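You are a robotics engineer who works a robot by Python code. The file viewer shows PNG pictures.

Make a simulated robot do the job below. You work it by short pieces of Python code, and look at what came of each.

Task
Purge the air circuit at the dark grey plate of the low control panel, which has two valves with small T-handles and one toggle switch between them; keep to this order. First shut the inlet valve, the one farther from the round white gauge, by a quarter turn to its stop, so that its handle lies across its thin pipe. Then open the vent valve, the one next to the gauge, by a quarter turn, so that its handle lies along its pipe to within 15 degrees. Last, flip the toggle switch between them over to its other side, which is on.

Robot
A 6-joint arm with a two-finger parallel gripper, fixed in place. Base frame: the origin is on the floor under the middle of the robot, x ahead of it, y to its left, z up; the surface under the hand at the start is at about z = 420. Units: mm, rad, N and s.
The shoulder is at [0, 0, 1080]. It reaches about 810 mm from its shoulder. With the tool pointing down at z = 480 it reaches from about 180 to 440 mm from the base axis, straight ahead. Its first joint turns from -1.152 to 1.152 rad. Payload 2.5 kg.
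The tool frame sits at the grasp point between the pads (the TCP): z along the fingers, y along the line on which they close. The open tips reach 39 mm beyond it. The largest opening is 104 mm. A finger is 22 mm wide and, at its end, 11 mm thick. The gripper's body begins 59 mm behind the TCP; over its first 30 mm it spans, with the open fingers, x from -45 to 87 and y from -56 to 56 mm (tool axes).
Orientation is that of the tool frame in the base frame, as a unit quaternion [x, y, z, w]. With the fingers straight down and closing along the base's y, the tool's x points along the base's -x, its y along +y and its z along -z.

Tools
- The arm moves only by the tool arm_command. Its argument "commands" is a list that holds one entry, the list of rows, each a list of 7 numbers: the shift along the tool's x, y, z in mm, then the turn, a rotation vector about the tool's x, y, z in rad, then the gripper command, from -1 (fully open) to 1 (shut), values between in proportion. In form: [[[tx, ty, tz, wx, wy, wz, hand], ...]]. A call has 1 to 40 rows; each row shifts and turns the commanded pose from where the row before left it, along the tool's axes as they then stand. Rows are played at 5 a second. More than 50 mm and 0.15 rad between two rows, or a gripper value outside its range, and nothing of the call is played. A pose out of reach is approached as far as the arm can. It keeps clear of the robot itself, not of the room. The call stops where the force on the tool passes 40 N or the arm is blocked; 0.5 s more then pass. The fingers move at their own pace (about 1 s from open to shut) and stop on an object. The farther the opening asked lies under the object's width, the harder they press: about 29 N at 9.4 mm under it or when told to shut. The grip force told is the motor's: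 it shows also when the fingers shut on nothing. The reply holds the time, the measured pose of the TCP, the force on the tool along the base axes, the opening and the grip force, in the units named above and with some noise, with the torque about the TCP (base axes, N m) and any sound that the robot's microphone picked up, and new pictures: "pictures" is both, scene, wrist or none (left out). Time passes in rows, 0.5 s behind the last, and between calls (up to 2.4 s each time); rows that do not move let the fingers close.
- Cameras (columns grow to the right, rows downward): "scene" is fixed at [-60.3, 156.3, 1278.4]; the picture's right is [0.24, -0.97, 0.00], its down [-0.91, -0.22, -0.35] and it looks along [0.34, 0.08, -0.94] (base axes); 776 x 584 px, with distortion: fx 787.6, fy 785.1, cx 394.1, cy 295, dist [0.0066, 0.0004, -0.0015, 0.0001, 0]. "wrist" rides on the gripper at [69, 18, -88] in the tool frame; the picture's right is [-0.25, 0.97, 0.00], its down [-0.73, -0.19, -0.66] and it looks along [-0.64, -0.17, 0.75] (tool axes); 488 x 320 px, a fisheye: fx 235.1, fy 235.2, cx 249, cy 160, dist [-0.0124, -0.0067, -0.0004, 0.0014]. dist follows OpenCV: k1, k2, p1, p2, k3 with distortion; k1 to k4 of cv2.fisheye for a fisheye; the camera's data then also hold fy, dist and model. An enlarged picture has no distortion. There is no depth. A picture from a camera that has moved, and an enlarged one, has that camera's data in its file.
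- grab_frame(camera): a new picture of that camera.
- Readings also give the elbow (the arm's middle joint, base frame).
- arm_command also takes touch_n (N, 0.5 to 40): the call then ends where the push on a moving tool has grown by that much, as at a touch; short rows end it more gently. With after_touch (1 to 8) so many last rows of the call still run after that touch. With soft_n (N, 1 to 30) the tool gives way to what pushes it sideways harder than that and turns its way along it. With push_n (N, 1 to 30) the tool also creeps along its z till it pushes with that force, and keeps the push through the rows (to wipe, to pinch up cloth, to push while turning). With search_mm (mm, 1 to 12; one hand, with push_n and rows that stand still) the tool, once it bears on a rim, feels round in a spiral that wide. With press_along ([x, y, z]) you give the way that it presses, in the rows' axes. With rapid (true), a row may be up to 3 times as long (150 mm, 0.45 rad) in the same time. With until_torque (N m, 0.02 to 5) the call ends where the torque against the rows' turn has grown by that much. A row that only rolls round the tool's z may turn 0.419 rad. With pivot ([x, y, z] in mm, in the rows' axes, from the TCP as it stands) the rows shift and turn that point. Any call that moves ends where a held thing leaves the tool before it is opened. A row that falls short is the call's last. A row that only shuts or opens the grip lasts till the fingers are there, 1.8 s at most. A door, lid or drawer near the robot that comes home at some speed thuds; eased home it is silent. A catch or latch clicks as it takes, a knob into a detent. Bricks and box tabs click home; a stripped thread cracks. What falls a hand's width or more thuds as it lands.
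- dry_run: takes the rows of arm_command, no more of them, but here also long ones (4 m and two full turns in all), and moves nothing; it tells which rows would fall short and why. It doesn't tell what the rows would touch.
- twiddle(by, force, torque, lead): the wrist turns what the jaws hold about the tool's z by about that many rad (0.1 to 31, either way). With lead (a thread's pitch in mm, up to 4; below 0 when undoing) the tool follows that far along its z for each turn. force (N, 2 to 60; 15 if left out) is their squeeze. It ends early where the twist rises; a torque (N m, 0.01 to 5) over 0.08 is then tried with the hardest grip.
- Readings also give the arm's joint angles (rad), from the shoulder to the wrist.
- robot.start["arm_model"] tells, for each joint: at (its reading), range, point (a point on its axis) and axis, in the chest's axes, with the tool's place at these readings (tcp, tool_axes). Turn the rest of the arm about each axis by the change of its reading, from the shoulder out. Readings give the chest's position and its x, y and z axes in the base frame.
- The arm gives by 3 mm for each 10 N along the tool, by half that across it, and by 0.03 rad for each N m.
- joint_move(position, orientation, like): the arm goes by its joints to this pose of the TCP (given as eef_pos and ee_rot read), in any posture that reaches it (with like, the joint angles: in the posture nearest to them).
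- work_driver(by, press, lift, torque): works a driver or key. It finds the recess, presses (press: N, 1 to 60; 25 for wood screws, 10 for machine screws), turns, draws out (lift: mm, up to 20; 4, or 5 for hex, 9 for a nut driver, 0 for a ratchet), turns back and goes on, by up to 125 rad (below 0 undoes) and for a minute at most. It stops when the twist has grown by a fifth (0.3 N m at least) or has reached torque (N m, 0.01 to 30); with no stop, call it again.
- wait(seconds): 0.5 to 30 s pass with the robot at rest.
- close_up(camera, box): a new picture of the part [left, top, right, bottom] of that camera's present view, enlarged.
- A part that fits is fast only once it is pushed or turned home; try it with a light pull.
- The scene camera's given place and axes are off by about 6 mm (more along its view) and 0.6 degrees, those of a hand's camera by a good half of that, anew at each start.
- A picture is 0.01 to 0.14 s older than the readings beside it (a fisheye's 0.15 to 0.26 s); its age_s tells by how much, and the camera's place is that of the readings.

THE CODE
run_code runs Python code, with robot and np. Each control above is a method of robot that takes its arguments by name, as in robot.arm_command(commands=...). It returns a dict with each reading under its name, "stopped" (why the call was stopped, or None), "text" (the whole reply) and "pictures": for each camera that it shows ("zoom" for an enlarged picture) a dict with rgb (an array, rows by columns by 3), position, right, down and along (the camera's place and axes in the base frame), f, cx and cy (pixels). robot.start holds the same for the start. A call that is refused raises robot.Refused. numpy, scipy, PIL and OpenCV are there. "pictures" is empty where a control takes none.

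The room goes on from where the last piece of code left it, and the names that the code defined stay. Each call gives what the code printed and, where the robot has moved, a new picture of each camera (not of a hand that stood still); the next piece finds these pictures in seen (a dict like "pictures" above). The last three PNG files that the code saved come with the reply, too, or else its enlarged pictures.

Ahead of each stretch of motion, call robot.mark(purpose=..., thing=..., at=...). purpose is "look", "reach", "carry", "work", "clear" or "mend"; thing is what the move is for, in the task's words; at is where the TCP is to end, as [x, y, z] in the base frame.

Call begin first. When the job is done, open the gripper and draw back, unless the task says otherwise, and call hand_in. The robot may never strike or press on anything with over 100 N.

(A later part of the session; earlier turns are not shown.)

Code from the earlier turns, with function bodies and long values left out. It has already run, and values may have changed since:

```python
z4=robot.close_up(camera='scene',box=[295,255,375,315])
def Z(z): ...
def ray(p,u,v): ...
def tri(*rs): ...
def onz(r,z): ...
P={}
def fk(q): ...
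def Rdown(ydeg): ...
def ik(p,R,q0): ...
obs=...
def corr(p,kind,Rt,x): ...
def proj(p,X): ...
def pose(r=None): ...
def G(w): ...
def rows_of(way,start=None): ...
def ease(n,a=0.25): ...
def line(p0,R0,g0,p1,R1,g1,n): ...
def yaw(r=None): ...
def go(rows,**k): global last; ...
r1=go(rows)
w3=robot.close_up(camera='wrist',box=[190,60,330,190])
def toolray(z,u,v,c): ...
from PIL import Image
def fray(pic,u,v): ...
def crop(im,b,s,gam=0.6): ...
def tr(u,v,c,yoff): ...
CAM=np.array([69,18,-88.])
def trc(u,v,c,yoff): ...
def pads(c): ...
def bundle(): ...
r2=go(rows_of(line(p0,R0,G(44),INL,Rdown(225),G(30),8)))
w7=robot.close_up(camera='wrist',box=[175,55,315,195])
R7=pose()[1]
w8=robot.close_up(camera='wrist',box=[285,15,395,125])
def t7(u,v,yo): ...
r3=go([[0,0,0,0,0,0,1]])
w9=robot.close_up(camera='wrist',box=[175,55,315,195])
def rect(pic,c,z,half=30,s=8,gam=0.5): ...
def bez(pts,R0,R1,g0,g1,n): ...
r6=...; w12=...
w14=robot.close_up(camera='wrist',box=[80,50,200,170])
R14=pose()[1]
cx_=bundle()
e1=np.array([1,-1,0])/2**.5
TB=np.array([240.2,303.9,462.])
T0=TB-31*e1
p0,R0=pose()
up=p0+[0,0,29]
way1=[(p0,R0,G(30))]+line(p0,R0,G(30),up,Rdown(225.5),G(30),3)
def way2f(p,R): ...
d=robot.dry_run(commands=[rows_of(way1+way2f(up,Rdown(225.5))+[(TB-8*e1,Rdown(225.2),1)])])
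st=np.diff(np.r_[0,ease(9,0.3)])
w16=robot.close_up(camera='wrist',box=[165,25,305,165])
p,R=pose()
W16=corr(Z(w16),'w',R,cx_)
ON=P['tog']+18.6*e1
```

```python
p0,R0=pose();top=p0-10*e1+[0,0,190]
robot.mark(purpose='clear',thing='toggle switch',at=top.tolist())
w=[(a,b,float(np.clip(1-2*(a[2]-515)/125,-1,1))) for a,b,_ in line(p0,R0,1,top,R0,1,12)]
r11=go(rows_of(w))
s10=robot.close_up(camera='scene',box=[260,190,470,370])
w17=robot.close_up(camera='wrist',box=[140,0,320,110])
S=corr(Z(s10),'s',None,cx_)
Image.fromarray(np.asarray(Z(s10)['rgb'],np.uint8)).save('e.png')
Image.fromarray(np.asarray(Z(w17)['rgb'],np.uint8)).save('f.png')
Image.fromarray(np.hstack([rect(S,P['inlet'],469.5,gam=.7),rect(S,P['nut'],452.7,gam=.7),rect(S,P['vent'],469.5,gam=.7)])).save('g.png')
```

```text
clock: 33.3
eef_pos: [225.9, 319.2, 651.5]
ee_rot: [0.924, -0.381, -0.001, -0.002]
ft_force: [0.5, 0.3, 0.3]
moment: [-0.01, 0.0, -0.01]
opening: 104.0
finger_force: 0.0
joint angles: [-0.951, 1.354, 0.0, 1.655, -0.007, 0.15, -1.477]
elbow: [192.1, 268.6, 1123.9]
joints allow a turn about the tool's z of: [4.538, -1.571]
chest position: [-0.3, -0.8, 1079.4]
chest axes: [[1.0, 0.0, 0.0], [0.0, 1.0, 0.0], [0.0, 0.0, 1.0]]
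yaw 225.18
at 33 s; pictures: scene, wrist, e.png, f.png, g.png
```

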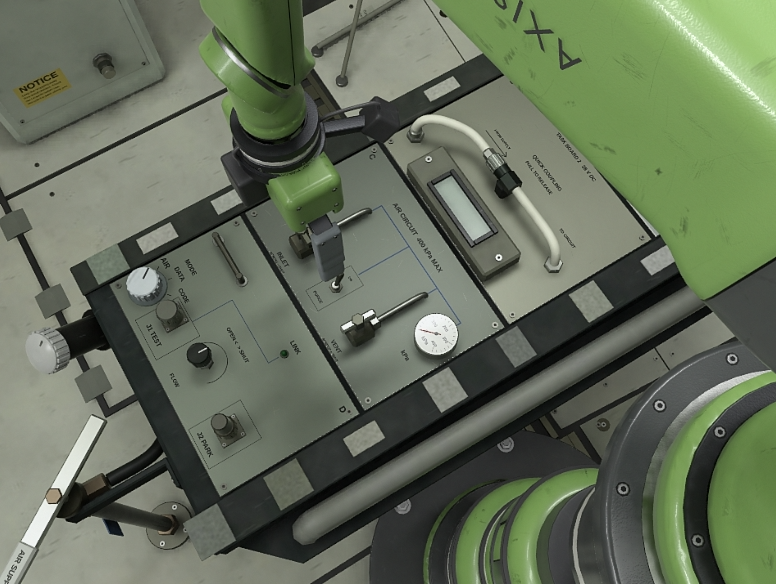

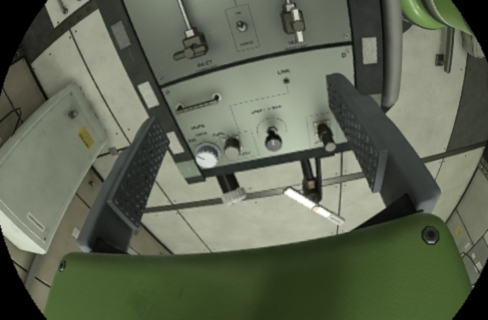

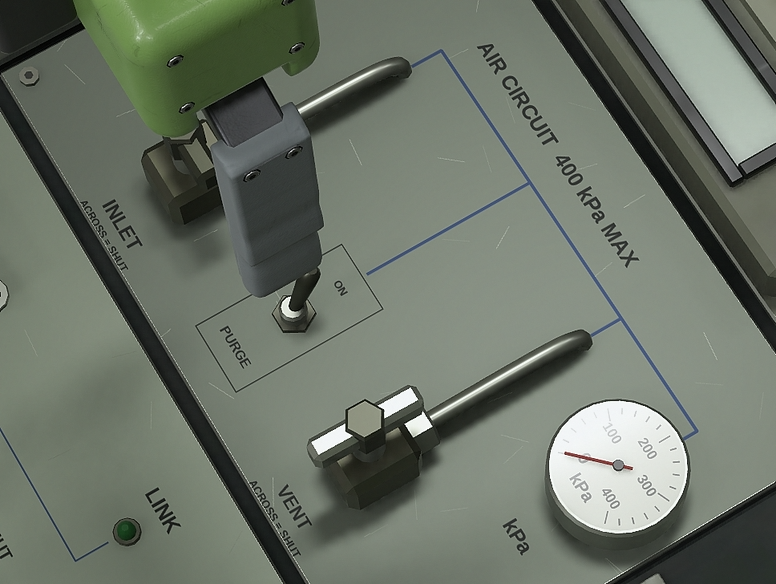

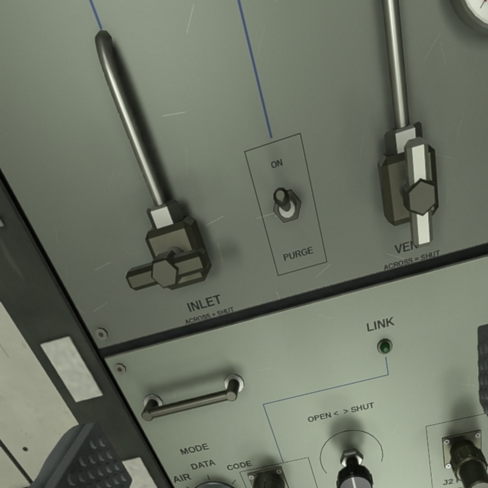

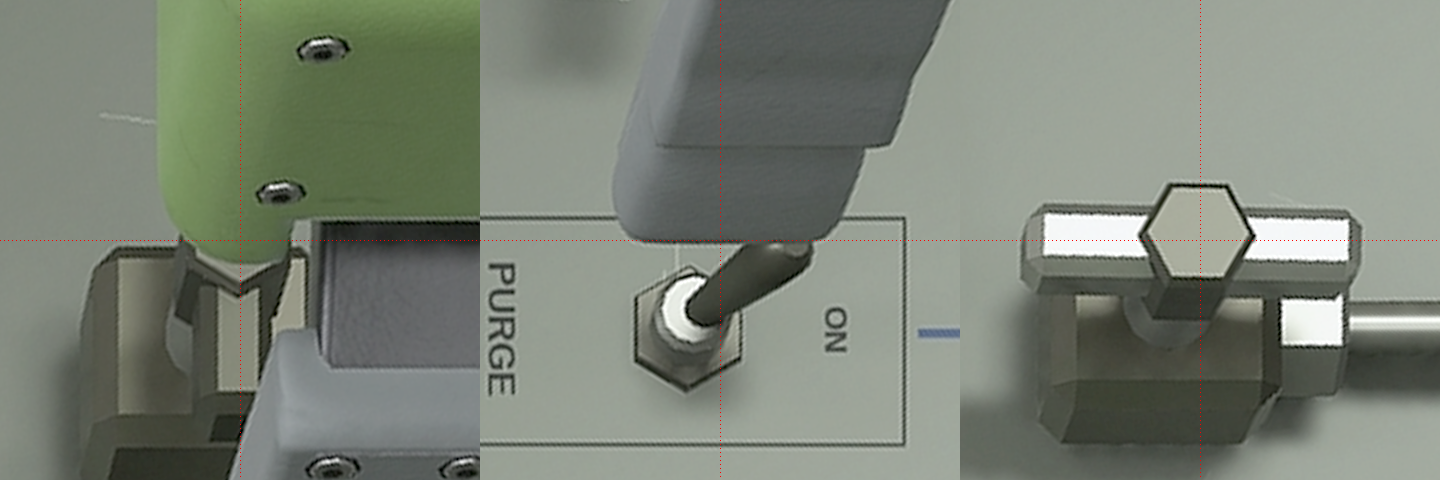

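Request:
hand_in()

```text
Handed in.
```

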